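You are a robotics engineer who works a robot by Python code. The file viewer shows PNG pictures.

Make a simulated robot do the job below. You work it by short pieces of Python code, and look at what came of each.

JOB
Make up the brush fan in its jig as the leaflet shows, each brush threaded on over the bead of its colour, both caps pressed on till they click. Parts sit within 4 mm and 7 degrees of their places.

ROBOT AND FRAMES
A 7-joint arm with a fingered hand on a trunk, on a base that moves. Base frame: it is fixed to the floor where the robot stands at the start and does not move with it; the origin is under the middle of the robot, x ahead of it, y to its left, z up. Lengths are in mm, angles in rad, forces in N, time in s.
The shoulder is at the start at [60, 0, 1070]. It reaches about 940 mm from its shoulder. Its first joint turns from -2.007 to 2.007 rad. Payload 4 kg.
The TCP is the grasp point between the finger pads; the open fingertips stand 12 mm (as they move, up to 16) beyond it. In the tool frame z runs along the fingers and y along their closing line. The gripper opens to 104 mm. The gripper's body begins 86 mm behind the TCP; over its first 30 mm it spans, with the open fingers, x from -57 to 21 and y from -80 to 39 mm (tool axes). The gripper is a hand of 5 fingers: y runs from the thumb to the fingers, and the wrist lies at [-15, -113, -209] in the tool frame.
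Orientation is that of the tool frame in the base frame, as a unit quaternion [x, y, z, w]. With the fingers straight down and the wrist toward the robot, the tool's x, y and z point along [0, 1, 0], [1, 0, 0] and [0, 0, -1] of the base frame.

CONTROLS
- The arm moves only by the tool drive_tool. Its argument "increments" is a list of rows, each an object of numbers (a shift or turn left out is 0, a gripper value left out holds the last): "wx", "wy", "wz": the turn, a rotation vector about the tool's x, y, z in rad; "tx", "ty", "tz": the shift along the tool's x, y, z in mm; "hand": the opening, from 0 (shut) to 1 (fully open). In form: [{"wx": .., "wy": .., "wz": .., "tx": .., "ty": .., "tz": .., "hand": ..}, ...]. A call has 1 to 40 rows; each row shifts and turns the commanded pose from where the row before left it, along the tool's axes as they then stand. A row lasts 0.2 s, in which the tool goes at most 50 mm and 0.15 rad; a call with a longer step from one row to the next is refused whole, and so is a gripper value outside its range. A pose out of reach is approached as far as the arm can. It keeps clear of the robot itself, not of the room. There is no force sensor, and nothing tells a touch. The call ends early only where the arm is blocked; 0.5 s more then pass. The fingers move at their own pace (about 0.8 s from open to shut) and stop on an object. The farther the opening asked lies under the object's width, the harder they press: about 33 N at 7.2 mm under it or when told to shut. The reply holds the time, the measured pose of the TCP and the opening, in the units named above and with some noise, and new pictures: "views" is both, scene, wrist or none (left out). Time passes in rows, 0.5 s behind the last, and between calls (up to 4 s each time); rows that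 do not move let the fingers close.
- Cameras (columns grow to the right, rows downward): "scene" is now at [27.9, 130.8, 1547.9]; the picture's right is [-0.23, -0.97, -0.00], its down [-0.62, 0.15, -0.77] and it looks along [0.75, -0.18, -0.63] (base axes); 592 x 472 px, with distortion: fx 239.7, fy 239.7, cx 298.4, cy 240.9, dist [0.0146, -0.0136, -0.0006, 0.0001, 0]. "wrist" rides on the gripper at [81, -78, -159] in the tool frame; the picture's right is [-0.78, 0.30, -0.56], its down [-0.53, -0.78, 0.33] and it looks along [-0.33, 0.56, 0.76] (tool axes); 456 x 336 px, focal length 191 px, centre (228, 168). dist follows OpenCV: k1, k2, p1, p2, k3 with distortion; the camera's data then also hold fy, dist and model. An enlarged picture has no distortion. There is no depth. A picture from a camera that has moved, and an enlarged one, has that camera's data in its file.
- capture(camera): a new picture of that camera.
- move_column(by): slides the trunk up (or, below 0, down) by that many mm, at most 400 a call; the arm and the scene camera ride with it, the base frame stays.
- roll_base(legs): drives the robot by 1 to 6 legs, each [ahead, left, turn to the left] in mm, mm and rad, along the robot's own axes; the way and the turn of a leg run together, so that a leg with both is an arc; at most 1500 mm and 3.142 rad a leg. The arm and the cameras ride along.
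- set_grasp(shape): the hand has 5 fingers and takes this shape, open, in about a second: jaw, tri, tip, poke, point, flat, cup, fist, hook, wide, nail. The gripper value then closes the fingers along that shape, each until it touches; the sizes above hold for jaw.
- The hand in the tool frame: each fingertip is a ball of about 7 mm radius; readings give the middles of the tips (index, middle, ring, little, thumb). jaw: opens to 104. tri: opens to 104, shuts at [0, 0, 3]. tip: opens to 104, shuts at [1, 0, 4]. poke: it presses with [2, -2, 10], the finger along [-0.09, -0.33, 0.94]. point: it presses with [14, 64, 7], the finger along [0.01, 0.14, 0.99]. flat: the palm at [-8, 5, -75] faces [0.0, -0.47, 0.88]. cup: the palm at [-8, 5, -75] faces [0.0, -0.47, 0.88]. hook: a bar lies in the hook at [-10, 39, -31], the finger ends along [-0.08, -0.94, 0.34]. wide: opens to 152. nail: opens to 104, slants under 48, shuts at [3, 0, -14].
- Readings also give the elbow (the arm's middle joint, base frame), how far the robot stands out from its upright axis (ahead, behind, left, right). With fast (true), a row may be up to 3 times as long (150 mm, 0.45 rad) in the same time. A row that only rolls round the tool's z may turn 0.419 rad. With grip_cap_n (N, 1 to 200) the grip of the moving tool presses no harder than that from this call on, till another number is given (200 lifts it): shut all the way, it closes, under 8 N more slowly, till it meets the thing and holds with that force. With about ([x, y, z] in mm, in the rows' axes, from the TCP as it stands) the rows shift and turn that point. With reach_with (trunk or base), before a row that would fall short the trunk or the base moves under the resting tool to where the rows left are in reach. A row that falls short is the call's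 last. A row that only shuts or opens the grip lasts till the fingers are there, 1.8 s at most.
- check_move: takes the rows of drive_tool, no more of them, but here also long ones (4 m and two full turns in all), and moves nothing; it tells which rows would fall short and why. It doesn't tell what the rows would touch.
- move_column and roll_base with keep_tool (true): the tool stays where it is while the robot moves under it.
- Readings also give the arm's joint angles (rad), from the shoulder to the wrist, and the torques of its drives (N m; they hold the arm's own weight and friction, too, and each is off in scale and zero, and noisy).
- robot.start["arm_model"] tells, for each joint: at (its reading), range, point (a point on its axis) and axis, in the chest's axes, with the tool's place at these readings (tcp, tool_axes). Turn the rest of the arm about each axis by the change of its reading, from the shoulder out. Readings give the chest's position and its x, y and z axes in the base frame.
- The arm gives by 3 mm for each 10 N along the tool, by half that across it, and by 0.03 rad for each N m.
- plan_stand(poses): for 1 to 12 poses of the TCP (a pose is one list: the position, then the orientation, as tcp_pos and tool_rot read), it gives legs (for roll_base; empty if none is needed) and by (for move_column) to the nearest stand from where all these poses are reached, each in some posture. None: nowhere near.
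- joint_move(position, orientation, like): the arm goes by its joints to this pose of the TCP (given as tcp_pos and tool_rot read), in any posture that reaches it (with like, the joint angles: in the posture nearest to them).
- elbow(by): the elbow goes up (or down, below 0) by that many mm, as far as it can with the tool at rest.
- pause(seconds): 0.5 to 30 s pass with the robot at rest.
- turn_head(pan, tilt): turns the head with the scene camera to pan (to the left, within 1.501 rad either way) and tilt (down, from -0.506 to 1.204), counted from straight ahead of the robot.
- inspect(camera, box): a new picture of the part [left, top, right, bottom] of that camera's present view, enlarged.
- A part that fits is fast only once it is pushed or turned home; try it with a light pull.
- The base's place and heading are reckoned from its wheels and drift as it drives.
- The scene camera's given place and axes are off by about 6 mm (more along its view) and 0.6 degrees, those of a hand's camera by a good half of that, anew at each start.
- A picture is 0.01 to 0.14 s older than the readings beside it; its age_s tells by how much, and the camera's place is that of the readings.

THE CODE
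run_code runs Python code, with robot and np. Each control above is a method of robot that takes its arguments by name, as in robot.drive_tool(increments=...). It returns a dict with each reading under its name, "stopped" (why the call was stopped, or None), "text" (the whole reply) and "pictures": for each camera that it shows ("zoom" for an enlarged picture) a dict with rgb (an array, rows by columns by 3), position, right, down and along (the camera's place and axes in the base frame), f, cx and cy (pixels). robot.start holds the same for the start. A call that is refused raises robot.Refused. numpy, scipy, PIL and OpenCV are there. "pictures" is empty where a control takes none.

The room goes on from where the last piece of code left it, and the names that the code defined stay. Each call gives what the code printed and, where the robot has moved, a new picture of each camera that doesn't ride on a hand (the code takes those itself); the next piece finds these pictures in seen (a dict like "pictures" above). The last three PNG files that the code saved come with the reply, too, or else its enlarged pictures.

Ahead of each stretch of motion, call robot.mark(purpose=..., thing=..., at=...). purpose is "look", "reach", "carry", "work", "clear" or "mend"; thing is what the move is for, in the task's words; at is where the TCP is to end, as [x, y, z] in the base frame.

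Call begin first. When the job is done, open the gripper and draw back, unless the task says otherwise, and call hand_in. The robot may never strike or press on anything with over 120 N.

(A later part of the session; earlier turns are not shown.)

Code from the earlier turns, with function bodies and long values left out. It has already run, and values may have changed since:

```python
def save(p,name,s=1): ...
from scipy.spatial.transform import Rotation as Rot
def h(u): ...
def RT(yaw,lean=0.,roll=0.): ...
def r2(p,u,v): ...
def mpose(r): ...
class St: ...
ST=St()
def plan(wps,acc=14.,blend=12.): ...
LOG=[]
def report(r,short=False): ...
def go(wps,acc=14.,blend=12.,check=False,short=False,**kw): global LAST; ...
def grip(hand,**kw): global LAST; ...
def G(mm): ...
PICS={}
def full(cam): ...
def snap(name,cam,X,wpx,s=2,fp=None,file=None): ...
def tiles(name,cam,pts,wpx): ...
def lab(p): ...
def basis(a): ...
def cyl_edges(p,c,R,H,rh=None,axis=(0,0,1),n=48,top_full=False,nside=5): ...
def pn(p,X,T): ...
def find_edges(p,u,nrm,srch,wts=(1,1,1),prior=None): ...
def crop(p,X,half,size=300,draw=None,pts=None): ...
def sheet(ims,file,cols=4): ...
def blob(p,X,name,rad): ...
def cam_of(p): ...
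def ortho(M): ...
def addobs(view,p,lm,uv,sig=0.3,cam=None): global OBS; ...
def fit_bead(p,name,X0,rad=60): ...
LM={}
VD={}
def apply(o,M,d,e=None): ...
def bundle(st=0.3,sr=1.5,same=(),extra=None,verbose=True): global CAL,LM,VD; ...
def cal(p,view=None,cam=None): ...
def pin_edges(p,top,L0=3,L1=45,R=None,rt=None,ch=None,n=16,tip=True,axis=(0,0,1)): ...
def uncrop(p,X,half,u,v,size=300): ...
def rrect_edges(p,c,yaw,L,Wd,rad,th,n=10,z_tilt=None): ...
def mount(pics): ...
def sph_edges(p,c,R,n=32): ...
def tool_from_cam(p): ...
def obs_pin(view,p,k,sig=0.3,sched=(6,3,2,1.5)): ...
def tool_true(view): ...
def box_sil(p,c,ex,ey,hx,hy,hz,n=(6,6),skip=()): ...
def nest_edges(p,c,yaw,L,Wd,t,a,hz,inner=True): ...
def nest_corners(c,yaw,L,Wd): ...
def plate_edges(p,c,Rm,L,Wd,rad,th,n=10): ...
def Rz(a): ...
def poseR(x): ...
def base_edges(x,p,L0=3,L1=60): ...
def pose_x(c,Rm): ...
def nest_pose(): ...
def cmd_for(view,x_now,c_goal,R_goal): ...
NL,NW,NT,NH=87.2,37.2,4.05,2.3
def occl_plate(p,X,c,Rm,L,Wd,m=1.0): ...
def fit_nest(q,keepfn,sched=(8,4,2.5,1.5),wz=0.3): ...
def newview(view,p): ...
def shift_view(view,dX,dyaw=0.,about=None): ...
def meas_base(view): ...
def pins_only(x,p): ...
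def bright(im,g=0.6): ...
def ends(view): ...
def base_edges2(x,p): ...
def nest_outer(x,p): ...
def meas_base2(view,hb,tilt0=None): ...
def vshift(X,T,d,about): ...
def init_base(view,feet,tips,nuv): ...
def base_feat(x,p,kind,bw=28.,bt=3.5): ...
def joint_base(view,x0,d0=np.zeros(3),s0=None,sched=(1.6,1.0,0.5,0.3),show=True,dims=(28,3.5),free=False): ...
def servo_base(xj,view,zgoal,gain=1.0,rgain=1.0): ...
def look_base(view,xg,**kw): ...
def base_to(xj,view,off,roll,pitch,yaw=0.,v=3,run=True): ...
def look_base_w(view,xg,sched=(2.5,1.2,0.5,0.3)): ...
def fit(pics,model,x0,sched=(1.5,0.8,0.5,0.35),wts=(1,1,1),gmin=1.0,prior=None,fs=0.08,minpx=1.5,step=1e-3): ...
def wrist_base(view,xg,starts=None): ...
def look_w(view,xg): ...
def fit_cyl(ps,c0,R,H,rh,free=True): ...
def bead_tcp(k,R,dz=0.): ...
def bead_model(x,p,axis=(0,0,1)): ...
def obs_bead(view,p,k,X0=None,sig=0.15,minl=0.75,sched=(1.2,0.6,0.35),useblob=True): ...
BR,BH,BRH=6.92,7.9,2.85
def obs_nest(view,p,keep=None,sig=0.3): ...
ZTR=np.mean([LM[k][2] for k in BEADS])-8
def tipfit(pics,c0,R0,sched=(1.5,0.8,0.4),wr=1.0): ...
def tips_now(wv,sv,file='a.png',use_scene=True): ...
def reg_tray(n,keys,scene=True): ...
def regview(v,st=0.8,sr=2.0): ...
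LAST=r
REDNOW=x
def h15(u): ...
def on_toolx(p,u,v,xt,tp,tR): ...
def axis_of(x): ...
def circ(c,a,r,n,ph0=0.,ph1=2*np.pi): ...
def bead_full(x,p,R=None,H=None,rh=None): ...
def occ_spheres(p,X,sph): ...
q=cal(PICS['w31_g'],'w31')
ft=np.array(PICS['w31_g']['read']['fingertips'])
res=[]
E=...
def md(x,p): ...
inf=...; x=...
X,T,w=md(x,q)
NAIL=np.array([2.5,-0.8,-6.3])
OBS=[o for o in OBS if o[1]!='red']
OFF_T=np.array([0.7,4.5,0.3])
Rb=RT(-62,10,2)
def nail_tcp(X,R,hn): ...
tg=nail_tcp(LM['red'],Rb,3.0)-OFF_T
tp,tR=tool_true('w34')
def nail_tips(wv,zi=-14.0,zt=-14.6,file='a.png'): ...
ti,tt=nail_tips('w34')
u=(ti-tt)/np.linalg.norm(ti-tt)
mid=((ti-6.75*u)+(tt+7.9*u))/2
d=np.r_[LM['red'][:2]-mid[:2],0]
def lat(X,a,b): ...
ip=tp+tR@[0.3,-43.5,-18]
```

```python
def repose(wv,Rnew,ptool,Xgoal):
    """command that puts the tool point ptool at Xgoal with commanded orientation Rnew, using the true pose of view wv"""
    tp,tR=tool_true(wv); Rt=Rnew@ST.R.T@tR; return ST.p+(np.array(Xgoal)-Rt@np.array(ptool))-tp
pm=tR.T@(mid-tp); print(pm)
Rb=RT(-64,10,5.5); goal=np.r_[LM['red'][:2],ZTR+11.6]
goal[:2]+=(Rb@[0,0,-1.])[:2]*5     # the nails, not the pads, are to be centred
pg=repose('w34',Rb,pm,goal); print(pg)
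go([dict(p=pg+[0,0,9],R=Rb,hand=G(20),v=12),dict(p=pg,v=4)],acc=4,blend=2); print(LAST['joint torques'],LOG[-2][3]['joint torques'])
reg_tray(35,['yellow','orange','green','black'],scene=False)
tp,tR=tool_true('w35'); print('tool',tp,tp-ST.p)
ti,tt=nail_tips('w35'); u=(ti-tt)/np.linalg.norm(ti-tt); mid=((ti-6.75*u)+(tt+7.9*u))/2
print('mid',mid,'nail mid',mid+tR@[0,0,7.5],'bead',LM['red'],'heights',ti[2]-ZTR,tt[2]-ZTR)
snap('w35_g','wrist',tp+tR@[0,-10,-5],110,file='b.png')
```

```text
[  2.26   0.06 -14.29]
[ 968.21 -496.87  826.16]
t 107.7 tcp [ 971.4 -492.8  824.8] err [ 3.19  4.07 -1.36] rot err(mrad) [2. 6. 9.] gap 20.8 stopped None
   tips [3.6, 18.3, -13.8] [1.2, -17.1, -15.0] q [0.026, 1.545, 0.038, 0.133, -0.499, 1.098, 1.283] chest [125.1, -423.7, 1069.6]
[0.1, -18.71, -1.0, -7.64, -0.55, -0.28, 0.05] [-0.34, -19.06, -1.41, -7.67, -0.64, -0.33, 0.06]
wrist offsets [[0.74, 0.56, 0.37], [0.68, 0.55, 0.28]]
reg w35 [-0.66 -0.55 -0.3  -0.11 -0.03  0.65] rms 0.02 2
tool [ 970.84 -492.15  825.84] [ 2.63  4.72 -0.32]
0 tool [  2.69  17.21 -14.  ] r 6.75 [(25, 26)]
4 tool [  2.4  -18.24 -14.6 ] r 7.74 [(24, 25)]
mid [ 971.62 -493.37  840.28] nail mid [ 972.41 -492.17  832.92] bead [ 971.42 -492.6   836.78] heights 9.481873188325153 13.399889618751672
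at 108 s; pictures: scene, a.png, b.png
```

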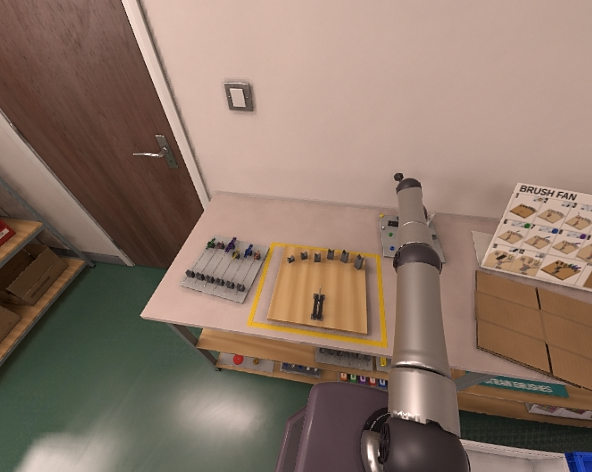

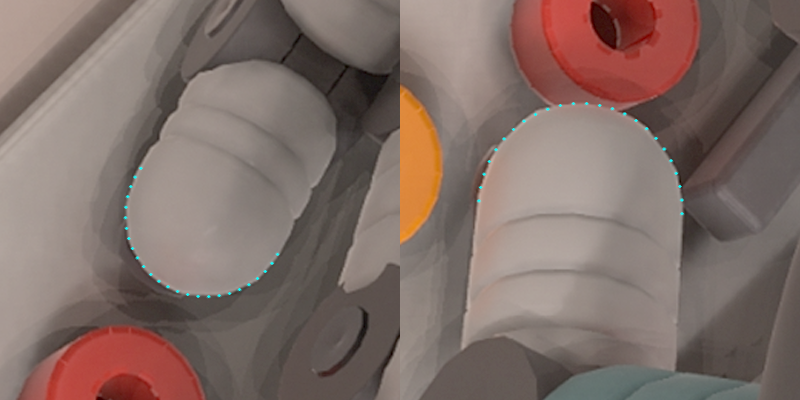

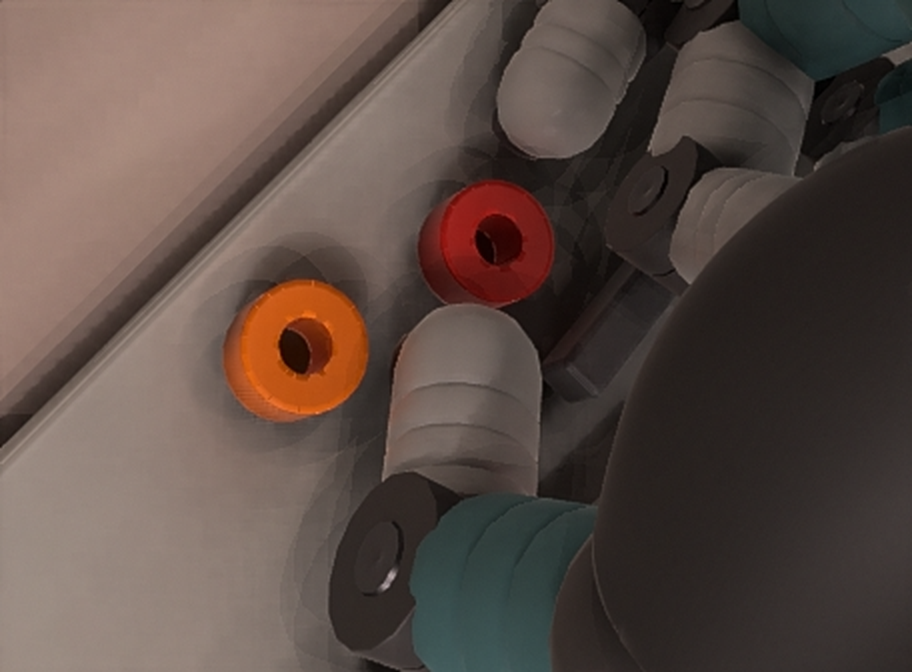

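```python
grip(0,grip_cap_n=5)
snap('w36_g','wrist',LM['red'],60,file='a.png')
robot.mark(purpose='carry',thing='red bead',at=[509,-214,870])
go(dict(p=ST.p+[0,0,8],v=6),acc=5)
snap('w37_g','wrist',LM['red']+[0,0,8],60,file='b.png')
```

```text
t 110.0 tcp [ 970.6 -491.2  826. ] err [ 2.39  5.67 -0.16] rot err(mrad) [2. 6. 9.] gap 8.5 stopped None
   tips [3.0, 9.6, -13.2] [3.1, -13.5, -15.3] q [0.026, 1.538, 0.037, 0.148, -0.499, 1.091, 1.286] chest [124.8, -423.7, 1069.6]
t 110.9 tcp [ 971.  -491.7  833.6] err [ 2.79  5.17 -0.56] rot err(mrad) [2. 6. 9.] gap 6.6 stopped None
   tips [2.6, 10.2, -13.1] [3.1, -13.5, -15.3] q [0.026, 1.52, 0.037, 0.159, -0.499, 1.098, 1.283] chest [125.1, -423.7, 1069.6]
at 111 s; pictures: scene, a.png, b.png
```

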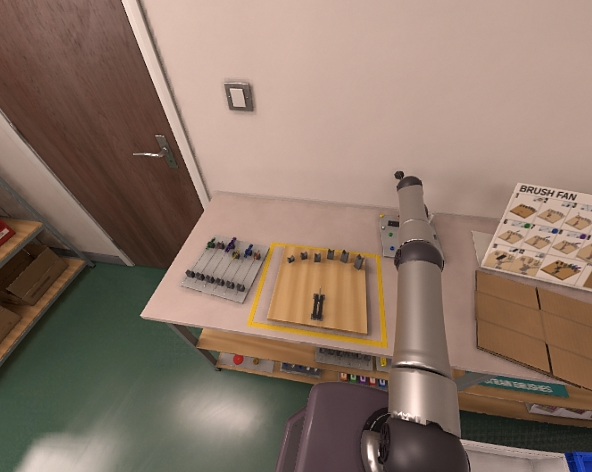

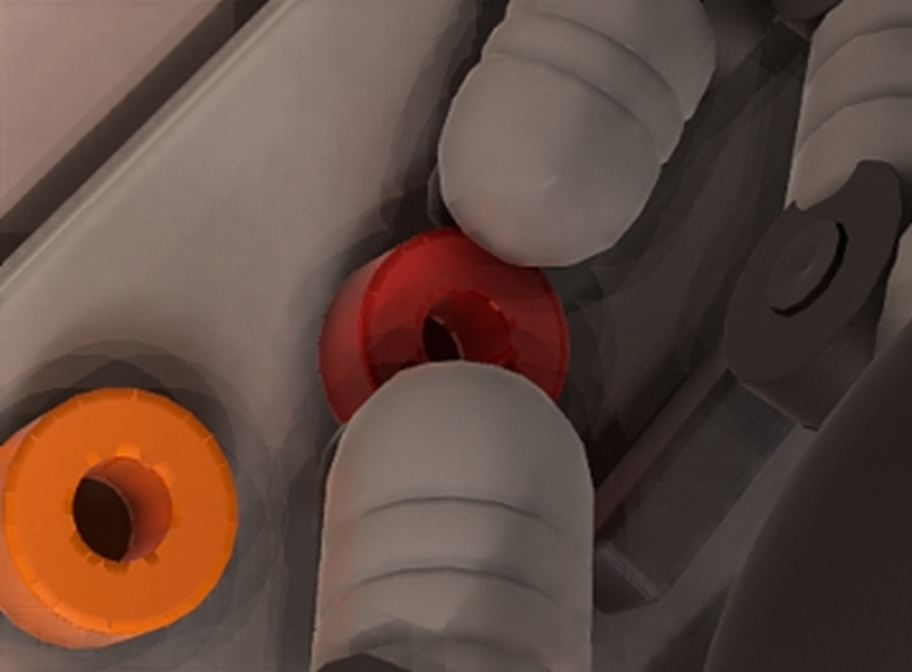

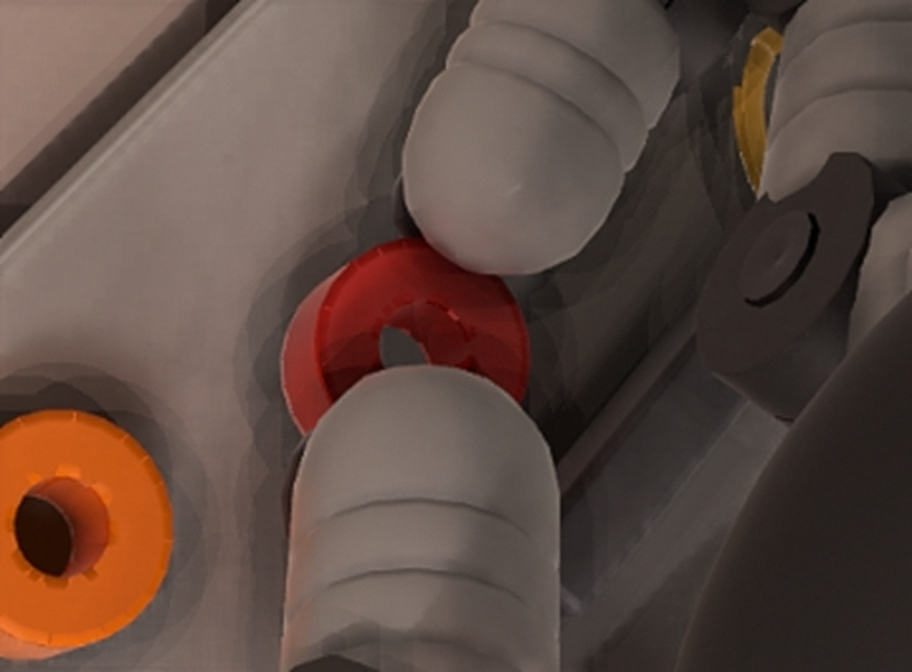

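```python
p=snap('w38_g','wrist',LM['red']+[0,0,8],60,file='b.png'); newview('w38',p); newview('w37',PICS['w37_g']); newview('w36',PICS['w36_g'])
def finger_occ(view,pic):
    tp,tR=tool_true(view); ft=np.array(pic['read']['fingertips']); q=cal(pic,view); sph=[]
    for j,ax,R0,zz,th in ((0,[0.2,-0.85,0.5],6.75,-14,-0.3),(4,[0,0.9,0.4],7.75,-14.6,-0.1)):
        c=tp+tR@ft[j]; q['_ax']=tR@np.array(ax); q['_th']=th
        x,inf,md=tipfit([q],c,R0,sched=(2.5,1.2,0.5),wr=0.3)
        o=tR.T@(q['position']-tp); d=tR.T@(x[:3]-tp)-o; s=(zz-o[2])/d[2]; ct=o+d*s; r=x[3]*s
        for t in np.linspace(0,1,6): sph.append((tp+tR@(ct+t*(np.array([0,16,-4]) if j==0 else np.array([-1.5,-22,-4]))),r+0.35))
    return sph,[tR.T@(sph[0][0]-tp),tR.T@(sph[6][0]-tp)]
def held_bead(view,pic,ct0,at0,sched=(2,1,0.5,0.3),wz=0.05,draw=True):
    """ct0, at0: first guess of the top's middle and the axis in the tool frame"""
    tp,tR=tool_true(view); q=cal(pic,view); sph,tips=finger_occ(view,pic); c0=tp+tR@ct0; a0=tR@at0; x0=np.r_[c0,a0[:2]/a0[2]]
    def md(x,p):
        X,T,w=bead_full(x,p); return X,T,w*~occ_spheres(p,X,sph)
    x,inf=fit([q],md,x0,sched=sched,gmin=0.45,prior=lambda x:np.r_[(x[2]-c0[2])*wz,(x[3:]-x0[3:])*0.3])
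    X,T,w=md(x,q); ct=tR.T@(x[:3]-tp); at=tR.T@axis_of(x)
    print(view,'top (tool)',ct,'axis (tool)',at,'tilt deg (world)',np.degrees(x[3:]),inf['inl'],int((w>0).sum()),'tips',tips[0],tips[1])
    return ct,at,bright(crop(q,x[:3],130,500,draw=X[w>0]))
ims=[]; tp,tR=tool_true('w36'); ct=tR.T@(LM['red']-tp); at=tR.T@[0,0,1.]; print(ct,at)
for v in ('w36','w37','w38'):
    ct,at,im=held_bead(v,PICS[v+'_g'],ct,at); ims.append(im)
sheet(ims,'a.png',3)
```

```text
[ 2.57 -1.4  -9.55] [ 0.16 -0.09 -0.98]
w36 top (tool) [ 2.77 -1.75 -9.95] axis (tool) [ 0.18 -0.1  -0.98] tilt deg (world) [0.51 0.46] 59 63 tips [  3.66   9.61 -14.  ] [  2.3  -13.26 -14.6 ]
w37 top (tool) [  3.52  -3.2  -10.37] axis (tool) [ 0.24 -0.14 -0.96] tilt deg (world) [2.41 4.54] 55 63 tips [  3.86   8.86 -14.  ] [  2.41 -13.55 -14.6 ]
w38 top (tool) [  3.53  -3.19 -10.37] axis (tool) [ 0.24 -0.14 -0.96] tilt deg (world) [2.49 4.58] 57 63 tips [  3.86   8.86 -14.  ] [  2.41 -13.55 -14.6 ]
at 111 s; pictures: b.png, a.png
```

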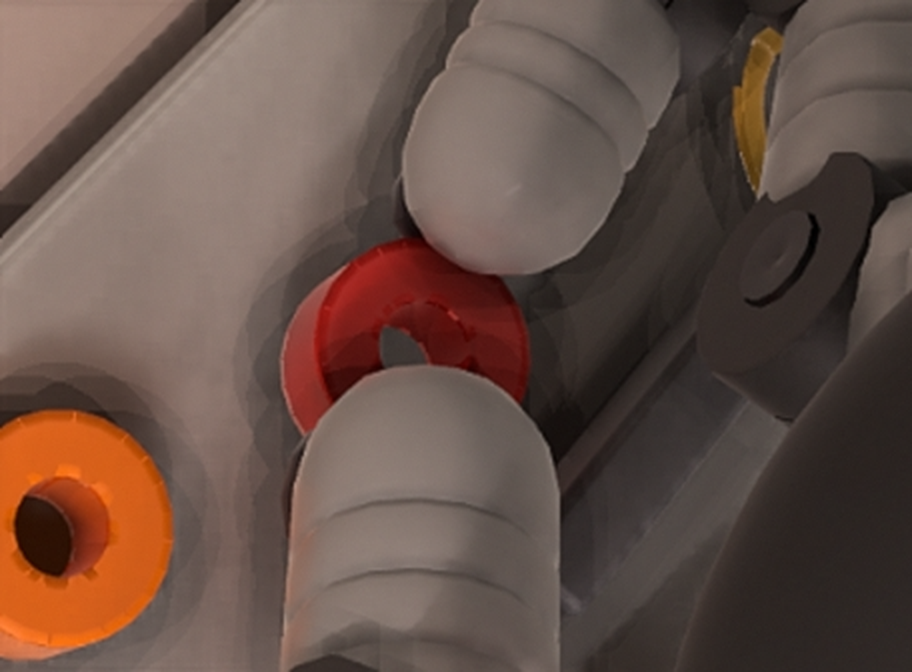

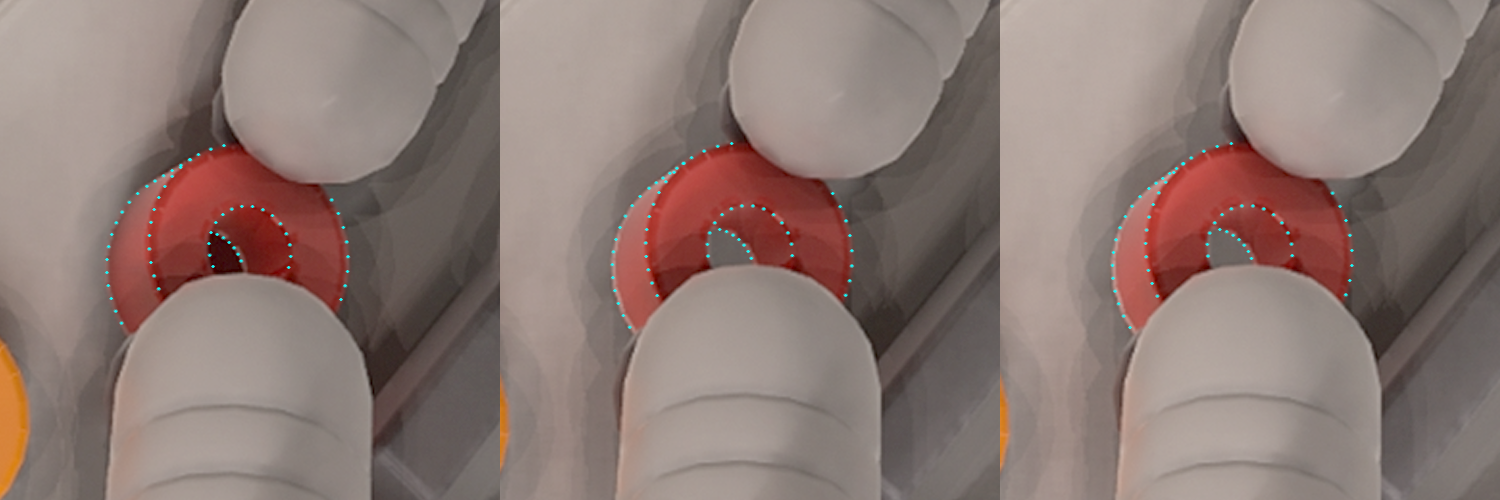

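```python
HBD=(ct,at)
nc,ny=nest_pose()
def fit_pin(ps,X0,L1=55,sched=(1.5,0.8,0.4,0.3),L0=3):
    return fit(ps,lambda x,p:pin_edges(p,x,L0=L0,L1=L1),X0,sched=sched,gmin=0.6)
ps0=[cal(PICS['s28_n'],'s28')]; ims=[]
for k,s,nm in (('PF',1,'w27_p1'),('PN',-1,'w27_p2')):
    ps=[cal(PICS[nm],'w27')]+ps0; X0=nc+Rz(ny)@[-0.4+25*s,0,78.5]
    x,inf=fit_pin(ps,X0); print(k,x,inf['per']); LM[k]=x
    ims+=[crop(p,x-[0,0,12],hh,350,draw=pin_edges(p,x,L1=55)[0]) for p,hh in zip(ps,(90,35))]
sheet(ims,'a.png',4); print(np.linalg.norm(LM['PF']-LM['PN']))
def R_for_axis(yaw,at):
    """tool orientation in which the tool-frame direction at points straight up and the closing line heads yaw"""
    at=np.array(at)/np.linalg.norm(at); y=np.array([0,1.,0]); y=y-at*(y@at); y/=np.linalg.norm(y); A=np.stack([y,np.cross(at,y),at],1)
    return Rz(np.radians(yaw))@A.T
OFF_J=np.array([-1.0,2.5,1.8])
Rj=R_for_axis(108,at); hov=LM['PF']+[0,0,8+12]-Rj@ct-OFF_J; print(hov,Rj@at)
path=[dict(p=ST.p+[-12,4,50],v=25),dict(p=[820,-430,965],R=R_for_axis(-30,at)),dict(p=[620,-290,975],R=R_for_axis(55,at)),dict(p=hov+[0,0,18],R=Rj,v=35),dict(p=hov,v=12)]
go(path,check=True)
```

```text
PF [ 508.37 -214.83  919.96] [(44, 46), (42, 46)]
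PN [ 458.64 -219.93  920.05] [(46, 46), (38, 46)]
49.99713586237215
[ 509.75 -215.52  926.9 ] [-0.  0.  1.]
30 rows
every row is in reach
fingertips at the last pose, as now bent (base frame): [[507.0, -202.0, 942.0], [530.0, -203.0, 980.0], [547.0, -199.0, 984.0], [559.0, -196.0, 986.0], [515.0, -224.0, 947.0]]
at 111 s; pictures: scene, a.png
```

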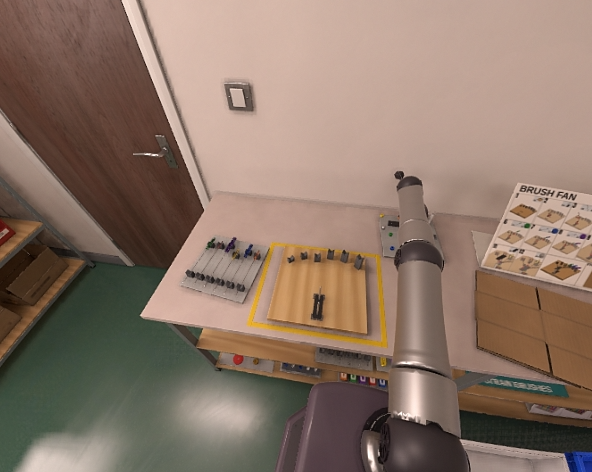

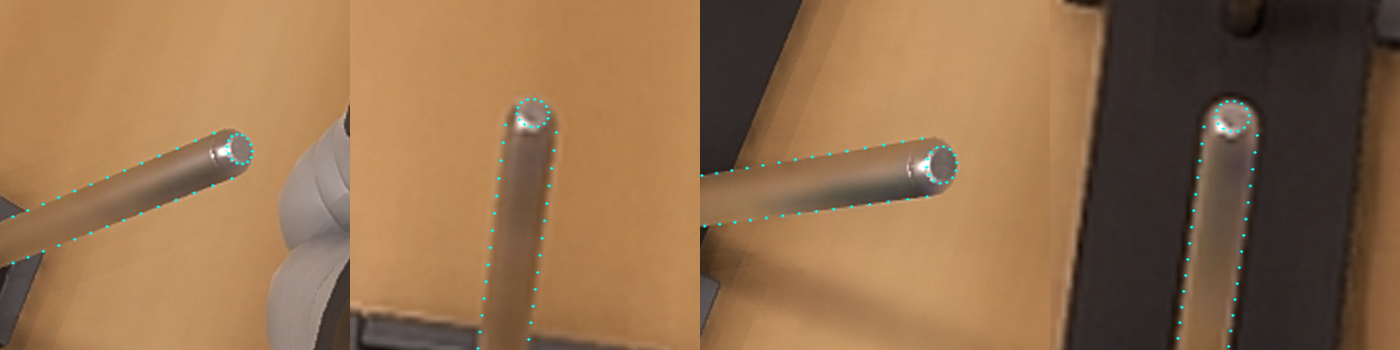

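```python
go(path,acc=10,blend=18)
def look_pin(n,X,files=('b.png','c.png')):
    wv,sv='w%d'%n,'s%d'%n; fw=full('wrist'); fs=full('scene')
    a=snap(wv+'_g','wrist',X,60,fp=fw,file=files[0]); b=snap(sv+'_g','scene',X,40,fp=fs,file=files[1],s=1.5)
    snap(wv+'_n','wrist',nc+[0,0,20],130,fp=fw); snap(sv+'_n','scene',nc+[0,0,35],98,fp=fs); newview(wv,a); newview(sv,b)
look_pin(39,LM['PF']+[0,0,8]); save(PICS['w39_n'],'a.png',2)
```

```text
t 118.6 tcp [ 509.8 -212.5  930.3] err [0.05 3.02 3.4 ] rot err(mrad) [5. 9. 2.] gap 6.5 stopped None
   tips [2.6, 10.2, -13.1] [2.5, -13.4, -14.4] q [0.527, 1.052, 1.34, 1.758, -0.51, 1.112, -0.897] chest [124.9, -423.7, 1069.3]
at 119 s; pictures: scene, b.png, c.png, a.png
```

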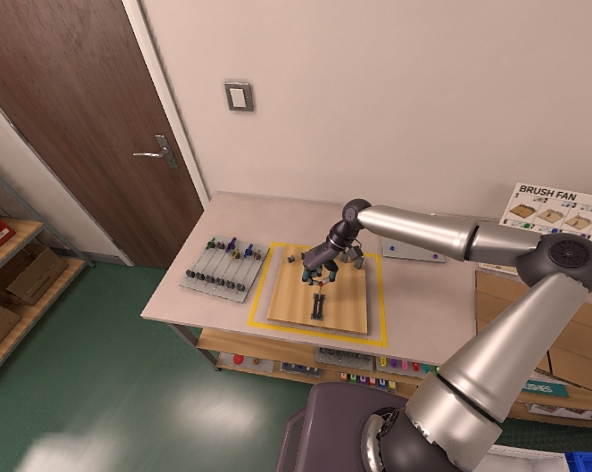

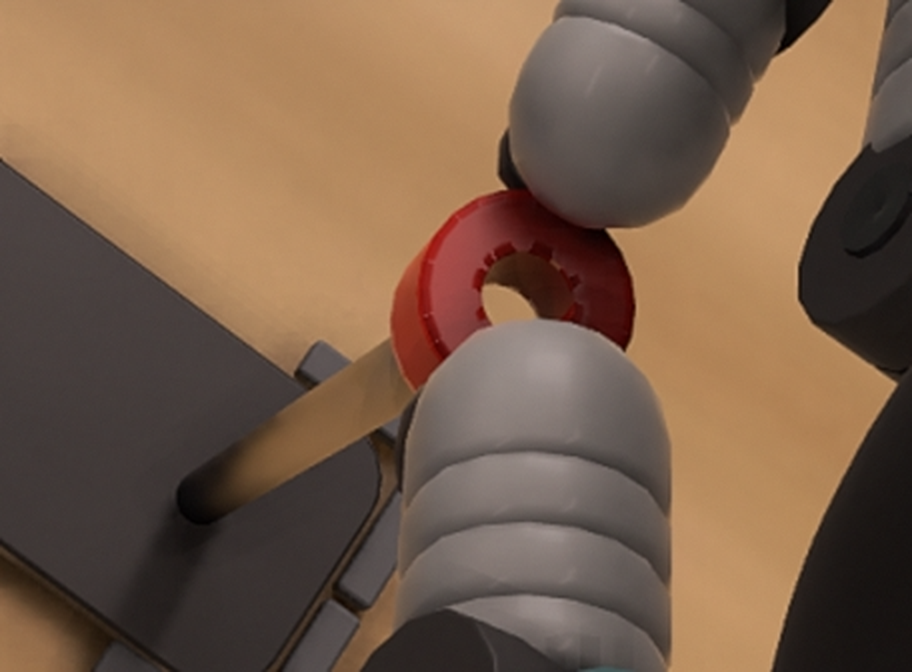

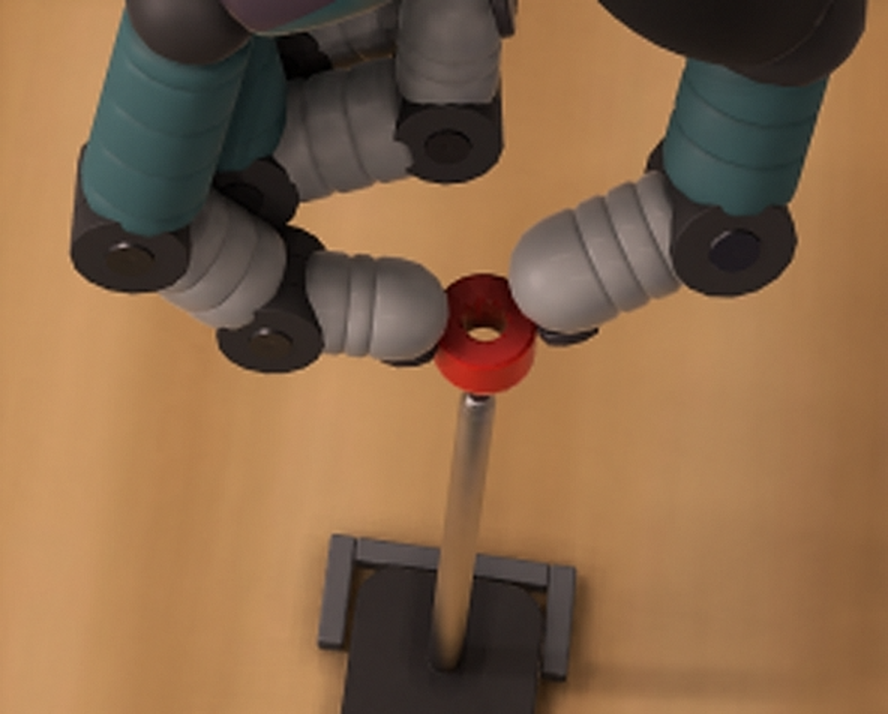

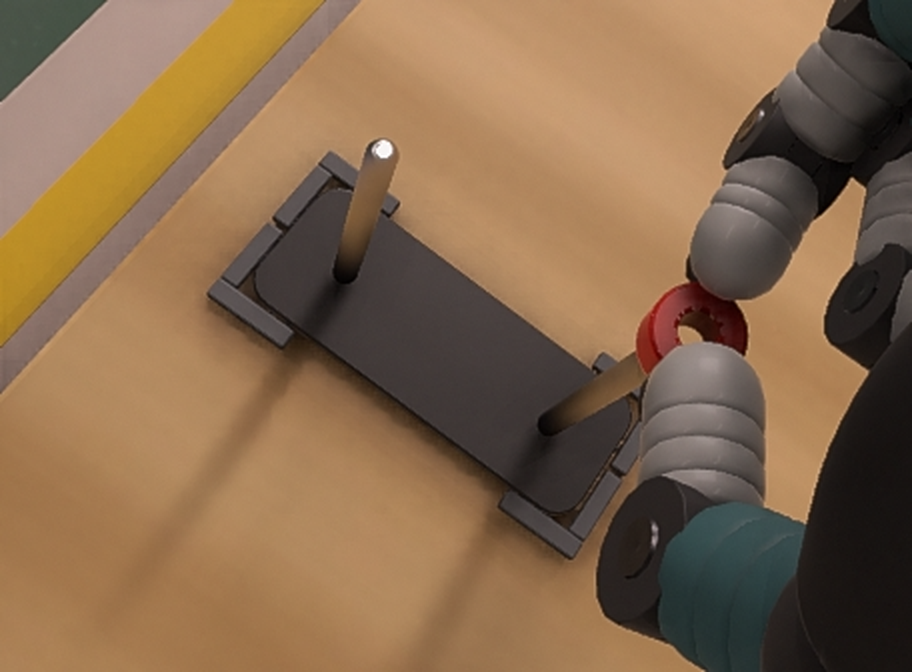

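```python
STACK={'PF':0.,'PN':0.}     # height of what is already on each pin
PINLEN=76.6
def hand_spheres(tp,tR,tips,shape='nail',m=0.8):
    ci,cth=tips; S=[]
    def cap(a,b,r,n=6):
        for t in np.linspace(0,1,n): S.append((tp+tR@(np.array(a)*(1-t)+np.array(b)*t),r+m))
    if shape=='nail':
        di=ci+[0,16.5,-4]; pi_=ci+[0,33,-18]; ipt=cth+[-1.5,-23,-4]
    else:
        di=ci+[0,8,-15]; pi_=ci+[0,19,-33]; ipt=cth+[0,-12,-20]
    cap(ci,di,6.8); cap(di,di,9.5,1); cap(di,pi_,8); cap(pi_,pi_,10.5,1); cap(pi_,[5,25,-78],9)
    cap(cth,ipt,7.9); cap(ipt,ipt,12,1); cap(ipt,[3,-45,-55],10); cap([3,-42,-60],[3,-50,-100],20,4)
    cap([-9,26,-32],[-9,-1,-37],9.5); cap([-26,22,-38],[-26,-3,-43],9.5); cap([-43,18,-42],[-43,-3,-46],9.5); cap([-9,26,-32],[-9,25,-78],9.5)
    return S
def static_feats(p,b,which=('PF','PN'),nest=True):
    """b: shift x, y and turn of the base"""
    nc,ny=nest_pose(); Xs=[];Ts=[]
    if nest:
        X,T=nest_edges(p,nc,ny,NL,NW,NT,18,NH,inner=False); Xs.append(X);Ts.append(T)
    for k in which:
        top=pin_at(k,b); L1=PINLEN-STACK[k]-(12 if STACK[k]>0 else 8)
        if L1>5:
            X,T=pin_edges(p,top,L0=3,L1=L1,n=20); Xs.append(X);Ts.append(T)
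    return np.vstack(Xs),np.vstack(Ts)
def pin_at(k,b):
    c=(LM['PF']+LM['PN'])/2; return c+Rz(b[2]/25.)@(LM[k]-c)+[b[0],b[1],0]
BSH=np.zeros(3)
def joint(n,held,x0,hprior,sph,hsph,sched=(1.5,0.8,0.4,0.3),extra_occ=(),file='a.png',half=(130,60),gmin=0.5,pre=True):
    """held(x,p)->X,T,w ; returns held's parameters in the registered frame"""
    global BSH
    wv,sv='w%d'%n,'s%d'%n; nc,ny=nest_pose(); VD[wv]=np.zeros(6); VD[sv]=np.zeros(6)
    ps=[]
    for nm,v,vi in ((wv+'_g',wv,0),(sv+'_g',sv,1),(wv+'_n',wv,0),(sv+'_n',sv,1)):
        q=cal(PICS[nm],v); q['vi']=vi; q['big']=nm.endswith('_n'); q['gmin']=gmin; ps.append(q)
    tp,tR=tool_true(wv); about=LM['PF']
    def sh(X,T,d,p): return vshift(X,T,d[:6] if p['vi']==0 else d[6:9],about)
    for p in ps:
        X,T=static_feats(p,BSH); p['sw']=1.0*~occ_spheres(p,X,list(sph)+list(hsph)+list(extra_occ))
    def mds(d,p): X,T=static_feats(p,d[9:12]); return sh(X,T,d,p)+(p['sw'],)
    pri=lambda d:np.r_[d[:3]/1.0*0.08,d[3:6]/2.0*0.08,d[6:9]/0.4*0.08,(d[9:12]-BSH)/0.3*0.08]
    d,inf0=fit(ps[2:],mds,np.r_[np.zeros(9),BSH],sched=(3.0,1.5,0.7),prior=pri)
    d,inf0=fit(ps,mds,d,sched=(0.6,0.35),prior=pri)
    # the held thing was guessed in the hand camera's frame: carry the guess over
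    Rw=Rot.from_rotvec(d[3:6]*1e-3).as_matrix(); back=lambda X:(X-about-d[:3])@Rw+about
    x0=np.array(x0,float); x0[:3]=back(x0[:3]); sphw=[(back(c),r) for c,r in sph]
    def mdh(x,p):
        X,T,w=held(x,p); X2,T2=sh(X,T,d,p); return X2,T2,w*~occ_spheres(p,X2,sph if p['vi']==0 else [(c+d[6:9],r+0.4) for c,r in sphw])
    x=x0
    if pre: x,_=fit(ps[:1],mdh,x0,sched=(2,1,0.5),prior=lambda x:np.r_[hprior(x,x0),(x[2]-x0[2])*0.5])
    x,inf=fit(ps[:2],mdh,x,sched=sched,prior=lambda x:hprior(x,x0))
    BSH=d[9:12].copy(); tpt,tRt=back(tp),Rw.T@tR
    print('reg',d.round(2),inf0['per'],'held',inf['per'],'of',[int((mdh(x,p)[2]>0).sum()) for p in ps[:2]],'med',round(inf['med'],3),'tool-cmd',tpt-ST.p)
    if file:
        ims=[]
        for p,hh in zip(ps[:2],half):
            X,T,w=mdh(x,p); X2,T2,w2=mds(d,p); ims.append(bright(crop(p,X[w>0].mean(0) if (w>0).any() else x[:3],hh*1.3,600,draw=np.vstack([X[w>0],X2[w2>0]])),0.75))
        sheet(ims,file,2)
    return x,tpt,tRt
def bead_at_pin(n,hb,pin='PF',model=None,H=None,rad=8.5):
    wv='w%d'%n; VD[wv]=np.zeros(6); tp,tR=tool_true(wv); _,tips=finger_occ(wv,PICS[wv+'_g']); sph=hand_spheres(tp,tR,tips,m=0.4); H=H or BH
    c0=tp+tR@hb[0]; a0=tR@hb[1]; x0=np.r_[c0,a0[:2]/a0[2]]
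    x,tpt,tRt=joint(n,model or bead_full,x0,lambda x,x0:np.r_[(x[:3]-x0[:3])*0.03,(x[3:]-x0[3:])*0.3],sph,[(c0-a0*H*t,rad) for t in (0.3,0.7)])
    a=axis_of(x); bot=x[:3]-a*H; P=pin_at(pin,BSH)
    print('bottom - pin tip',bot-P,'tilt',np.degrees(x[3:]),'in tool',tRt.T@(x[:3]-tpt),tRt.T@a)
    return dict(top=x[:3],axis=a,bot=bot,pin=P,tp=tpt,tR=tRt,hb=(tRt.T@(x[:3]-tpt),tRt.T@a))
m=bead_at_pin(39,HBD)
```

```text
reg [-0.27  0.24  1.11  2.29  0.19 -1.06  0.32 -0.01 -0.15  0.32 -0.05 -0.1 ] [(36, 152), (68, 152), (101, 152), (133, 152)] held [(46, 142), (79, 142)] of [59, 83] med 0.071 tool-cmd [-0.19  2.22  1.61]
bottom - pin tip [1.08 0.37 9.85] tilt [-5.15  1.77] in tool [ 2.98 -2.1  -8.49] [ 0.32 -0.08 -0.94]
at 119 s; pictures: a.png
```

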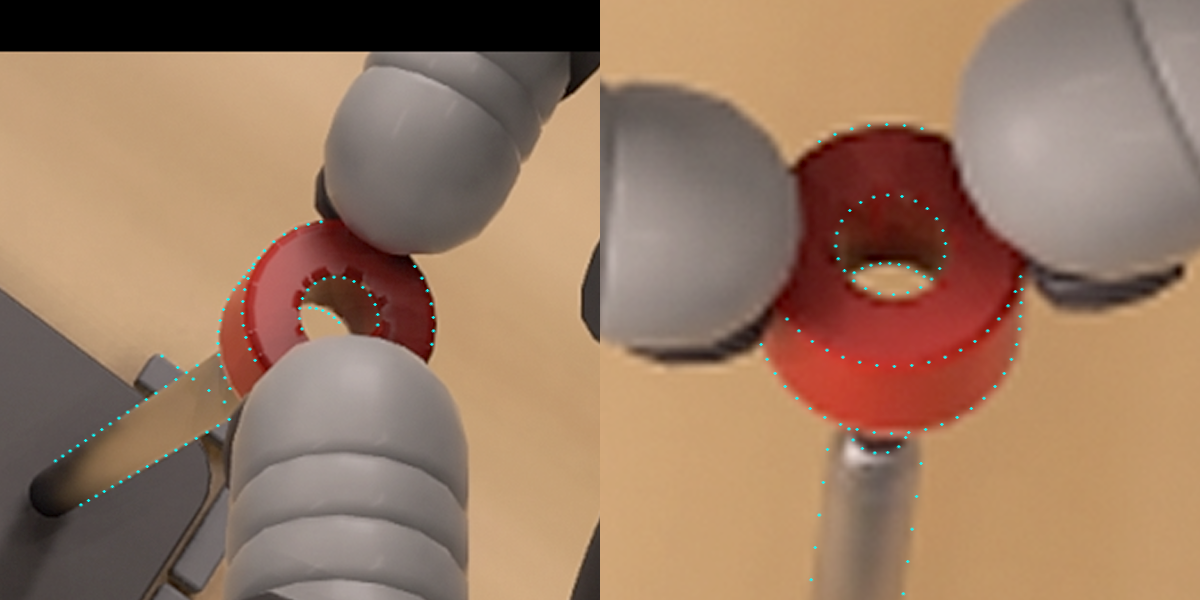

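```python
def align_cmd(m,dz,rgain=1.0,lat=(0,0)):
    a=m['axis']; w=np.cross(a,[0,0,1.]); dR=Rot.from_rotvec(w/np.linalg.norm(w)*np.arcsin(np.linalg.norm(w))*rgain).as_matrix()
    goal=m['pin']+[lat[0],lat[1],dz]; dp=goal+dR@(m['tp']-m['bot'])-m['tp']; return ST.p+dp,dR@ST.R
pg,Rg=align_cmd(m,2.2,0.85)
go([dict(p=pg+[0,0,4],R=Rg,v=10),dict(p=pg,v=3)],acc=5,blend=1.5,short=True)
look_pin(40,LM['PF']+[0,0,4]); m=bead_at_pin(40,m['hb'])
```

```text
t 122.0 tcp [ 509.6 -215.1  922.8] err [1.03 0.76 3.49] rot err(mrad) [3. 6. 3.] gap 6.5 stopped None
reg [-0.39 -0.43  1.79  3.12  2.02  1.85  0.24 -0.08 -0.22  0.22 -0.07 -0.09] [(25, 152), (65, 152), (99, 152), (125, 152)] held [(58, 142), (78, 142)] of [60, 80] med 0.049 tool-cmd [0.97 1.38 2.07]
bottom - pin tip [ 1.27 -0.81  3.22] tilt [-0.99 -0.7 ] in tool [ 3.17 -2.27 -9.  ] [ 0.32 -0.1  -0.94]
at 122 s; pictures: scene, b.png, c.png, a.png
```

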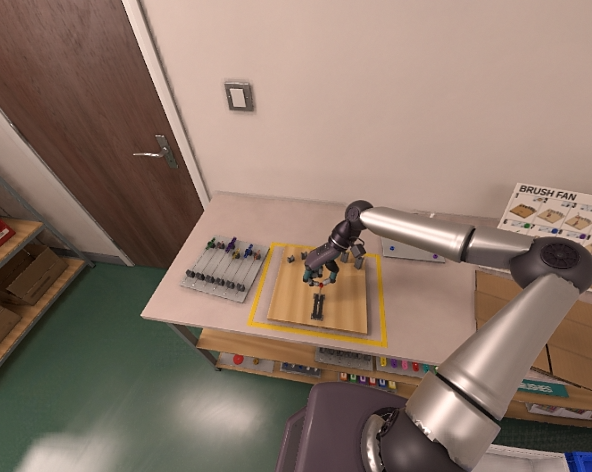

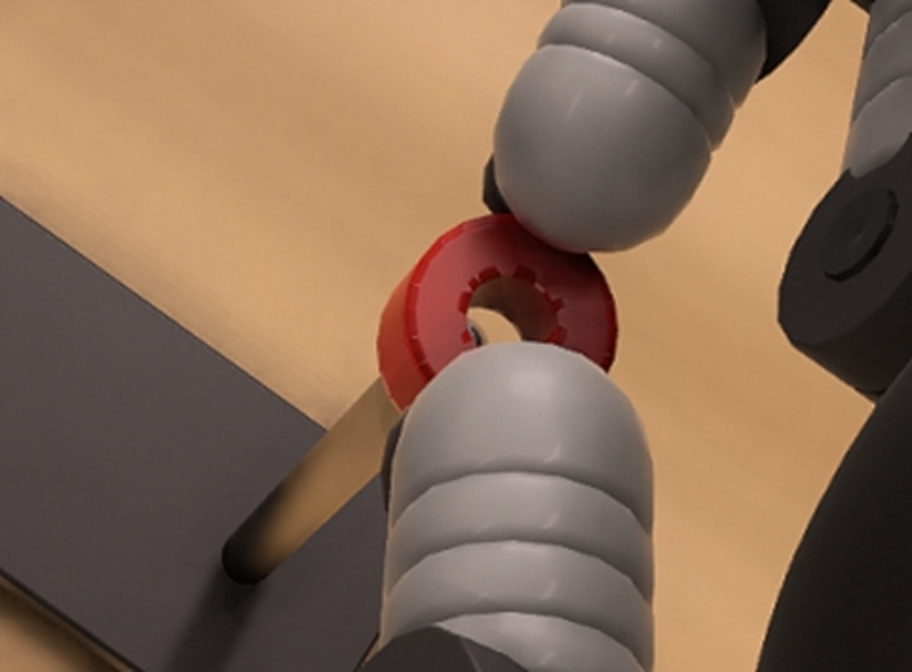

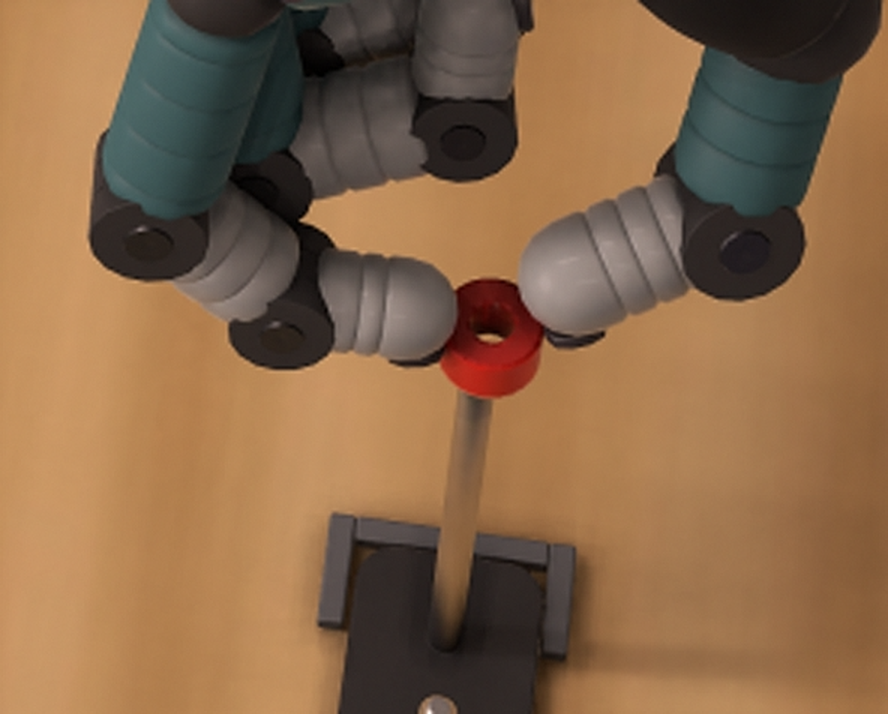

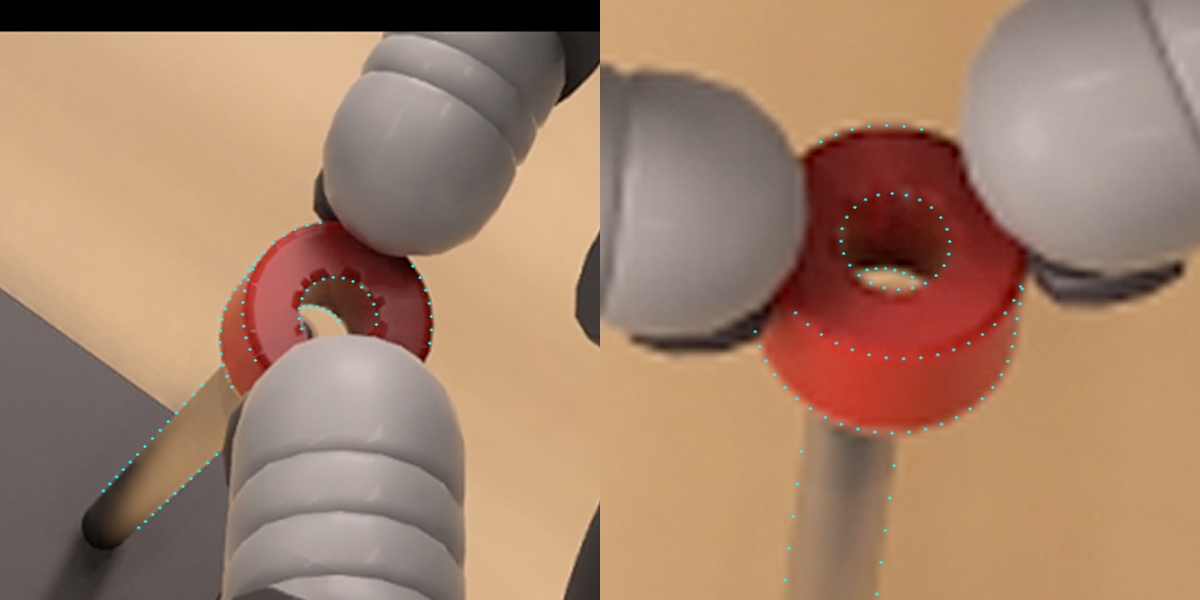

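```python
e=m['bot']-m['pin']
go(dict(p=ST.p+[-e[0],-e[1],-(e[2]-1.2)],v=1.5),acc=2,short=True)
look_pin(41,LM['PF']+[0,0,4],files=(None,None)); m=bead_at_pin(41,m['hb'])
```

```text
t 122.7 tcp [ 508.1 -213.8  920.5] err [0.8  1.25 3.21] rot err(mrad) [3. 6. 3.] gap 6.5 stopped None
reg [ 0.17 -1.75  1.11  3.43  0.21  1.97  0.23 -0.06 -0.26  0.21 -0.08 -0.09] [(20, 152), (63, 152), (91, 152), (121, 152)] held [(59, 142), (77, 142)] of [61, 80] med 0.053 tool-cmd [0.7  0.73 1.95]
bottom - pin tip [-0.27 -0.68  1.14] tilt [-1.13 -0.79] in tool [ 3.22 -2.32 -9.03] [ 0.33 -0.1  -0.94]
at 123 s; pictures: scene, a.png
```

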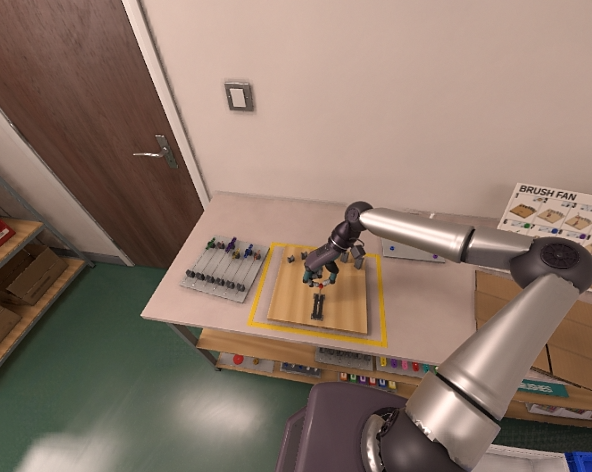

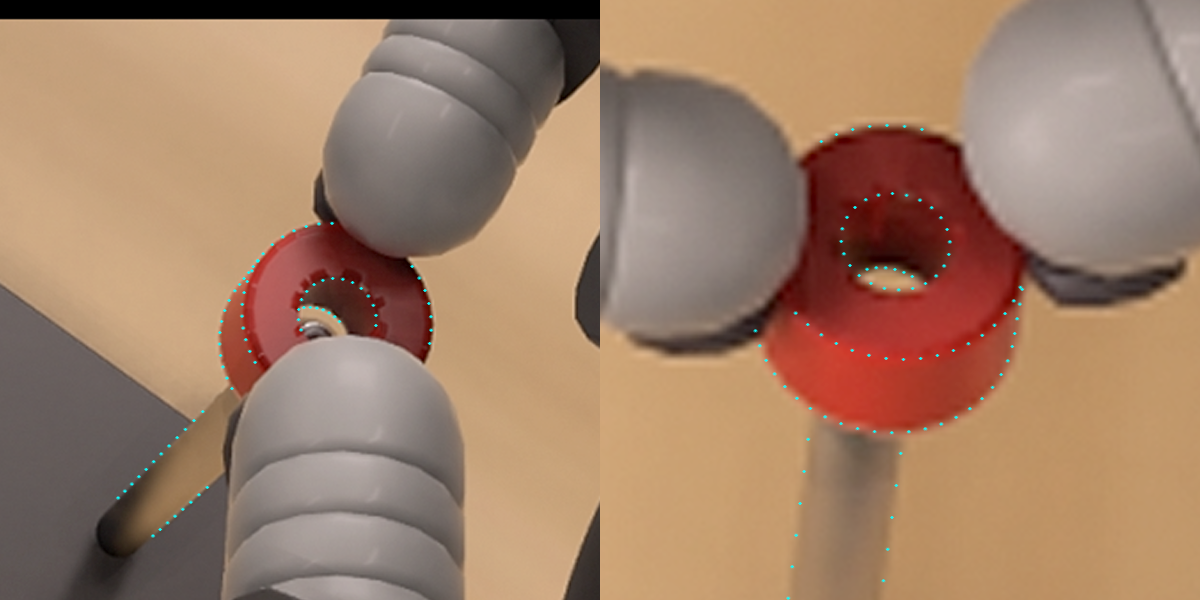

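```python
e=m['bot']-m['pin']; p0=ST.p.copy()
go([dict(p=p0+[-e[0],-e[1],-0.8],v=1.2),dict(p=p0+[-e[0],-e[1],-7],v=2)],acc=2,blend=0.3,short=True)
look_pin(42,LM['PF']+[0,0,0],files=(None,'c.png')); m=bead_at_pin(42,m['hb'])
```

```text
t 124.1 tcp [ 507.9 -213.2  912.6] err [0.33 1.17 2.31] rot err(mrad) [3. 6. 3.] gap 6.5 stopped None
reg [ 0.8  -0.55  2.09  4.23  1.53  1.89  0.29 -0.06 -0.24  0.1   0.32  0.12] [(21, 152), (60, 152), (95, 152), (118, 152)] held [(57, 142), (78, 142)] of [60, 80] med 0.045 tool-cmd [0.44 1.39 1.69]
bottom - pin tip [-0.12  0.05 -6.13] tilt [-1.04 -0.29] in tool [ 3.18 -2.27 -9.05] [ 0.32 -0.09 -0.94]
at 124 s; pictures: scene, c.png, a.png
```

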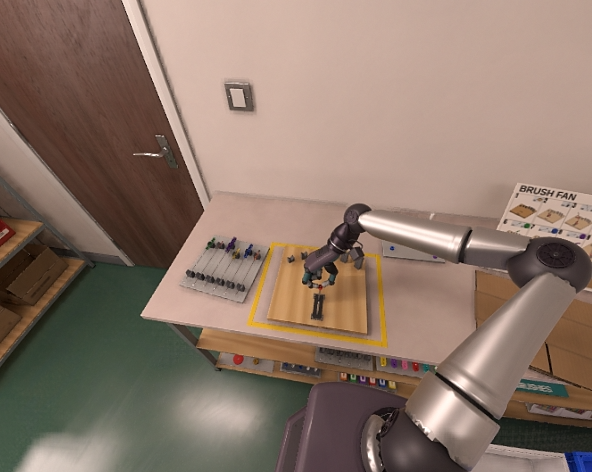

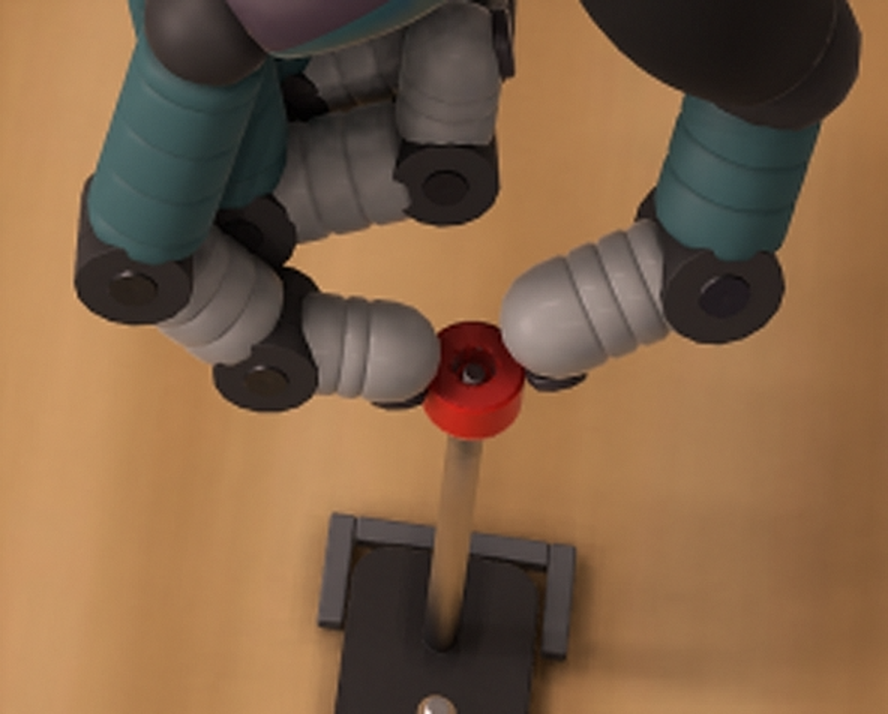

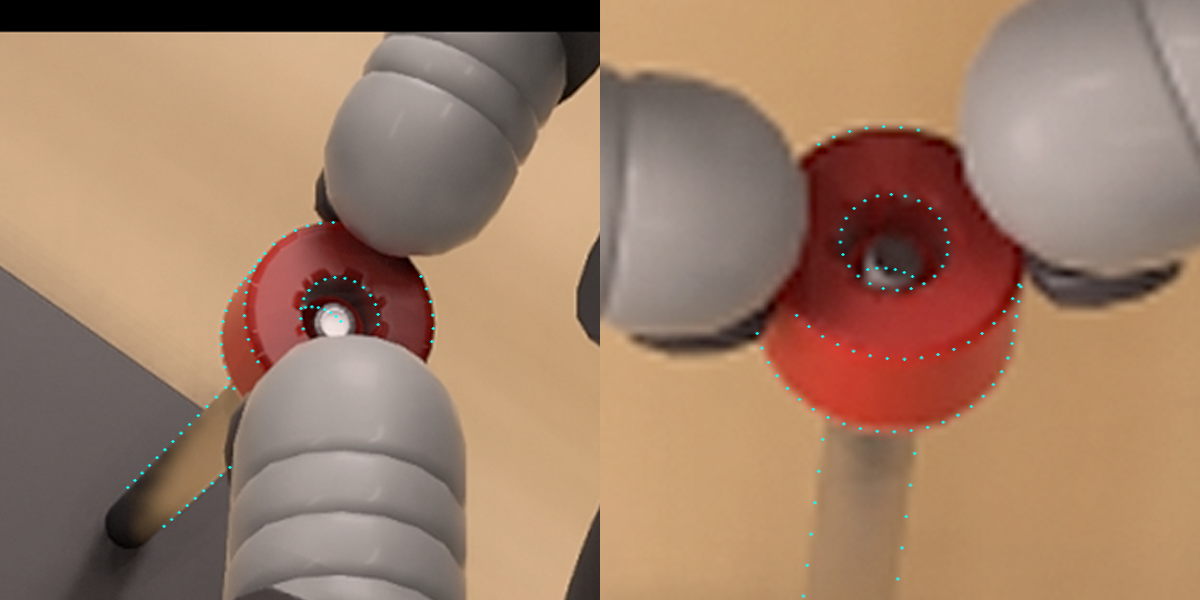

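```python
go(dict(p=ST.p+[0,-0.3,-61],v=10),acc=4,short=True)
look_pin(43,LM['PF']+[0,0,-55],files=(None,'c.png')); m=bead_at_pin(43,m['hb']); save(PICS['w43_n'],'b.png',2)
```

```text
t 130.7 tcp [ 507.3 -212.3  850.8] err [-0.27  2.37  1.51] rot err(mrad) [3. 6. 3.] gap 6.6 stopped None
reg [-0.34 -0.24  0.25 -6.94 -0.07 -0.15  0.24  0.11 -0.19 -0.13  1.11  0.25] [(34, 152), (80, 152), (99, 152), (98, 152)] held [(53, 142), (80, 142)] of [62, 85] med 0.047 tool-cmd [-0.27  2.33  0.25]
bottom - pin tip [ -0.37  -0.48 -68.72] tilt [-1.67  1.02] in tool [ 3.06 -2.26 -8.94] [ 0.33 -0.05 -0.94]
at 131 s; pictures: scene, c.png, a.png, b.png
```

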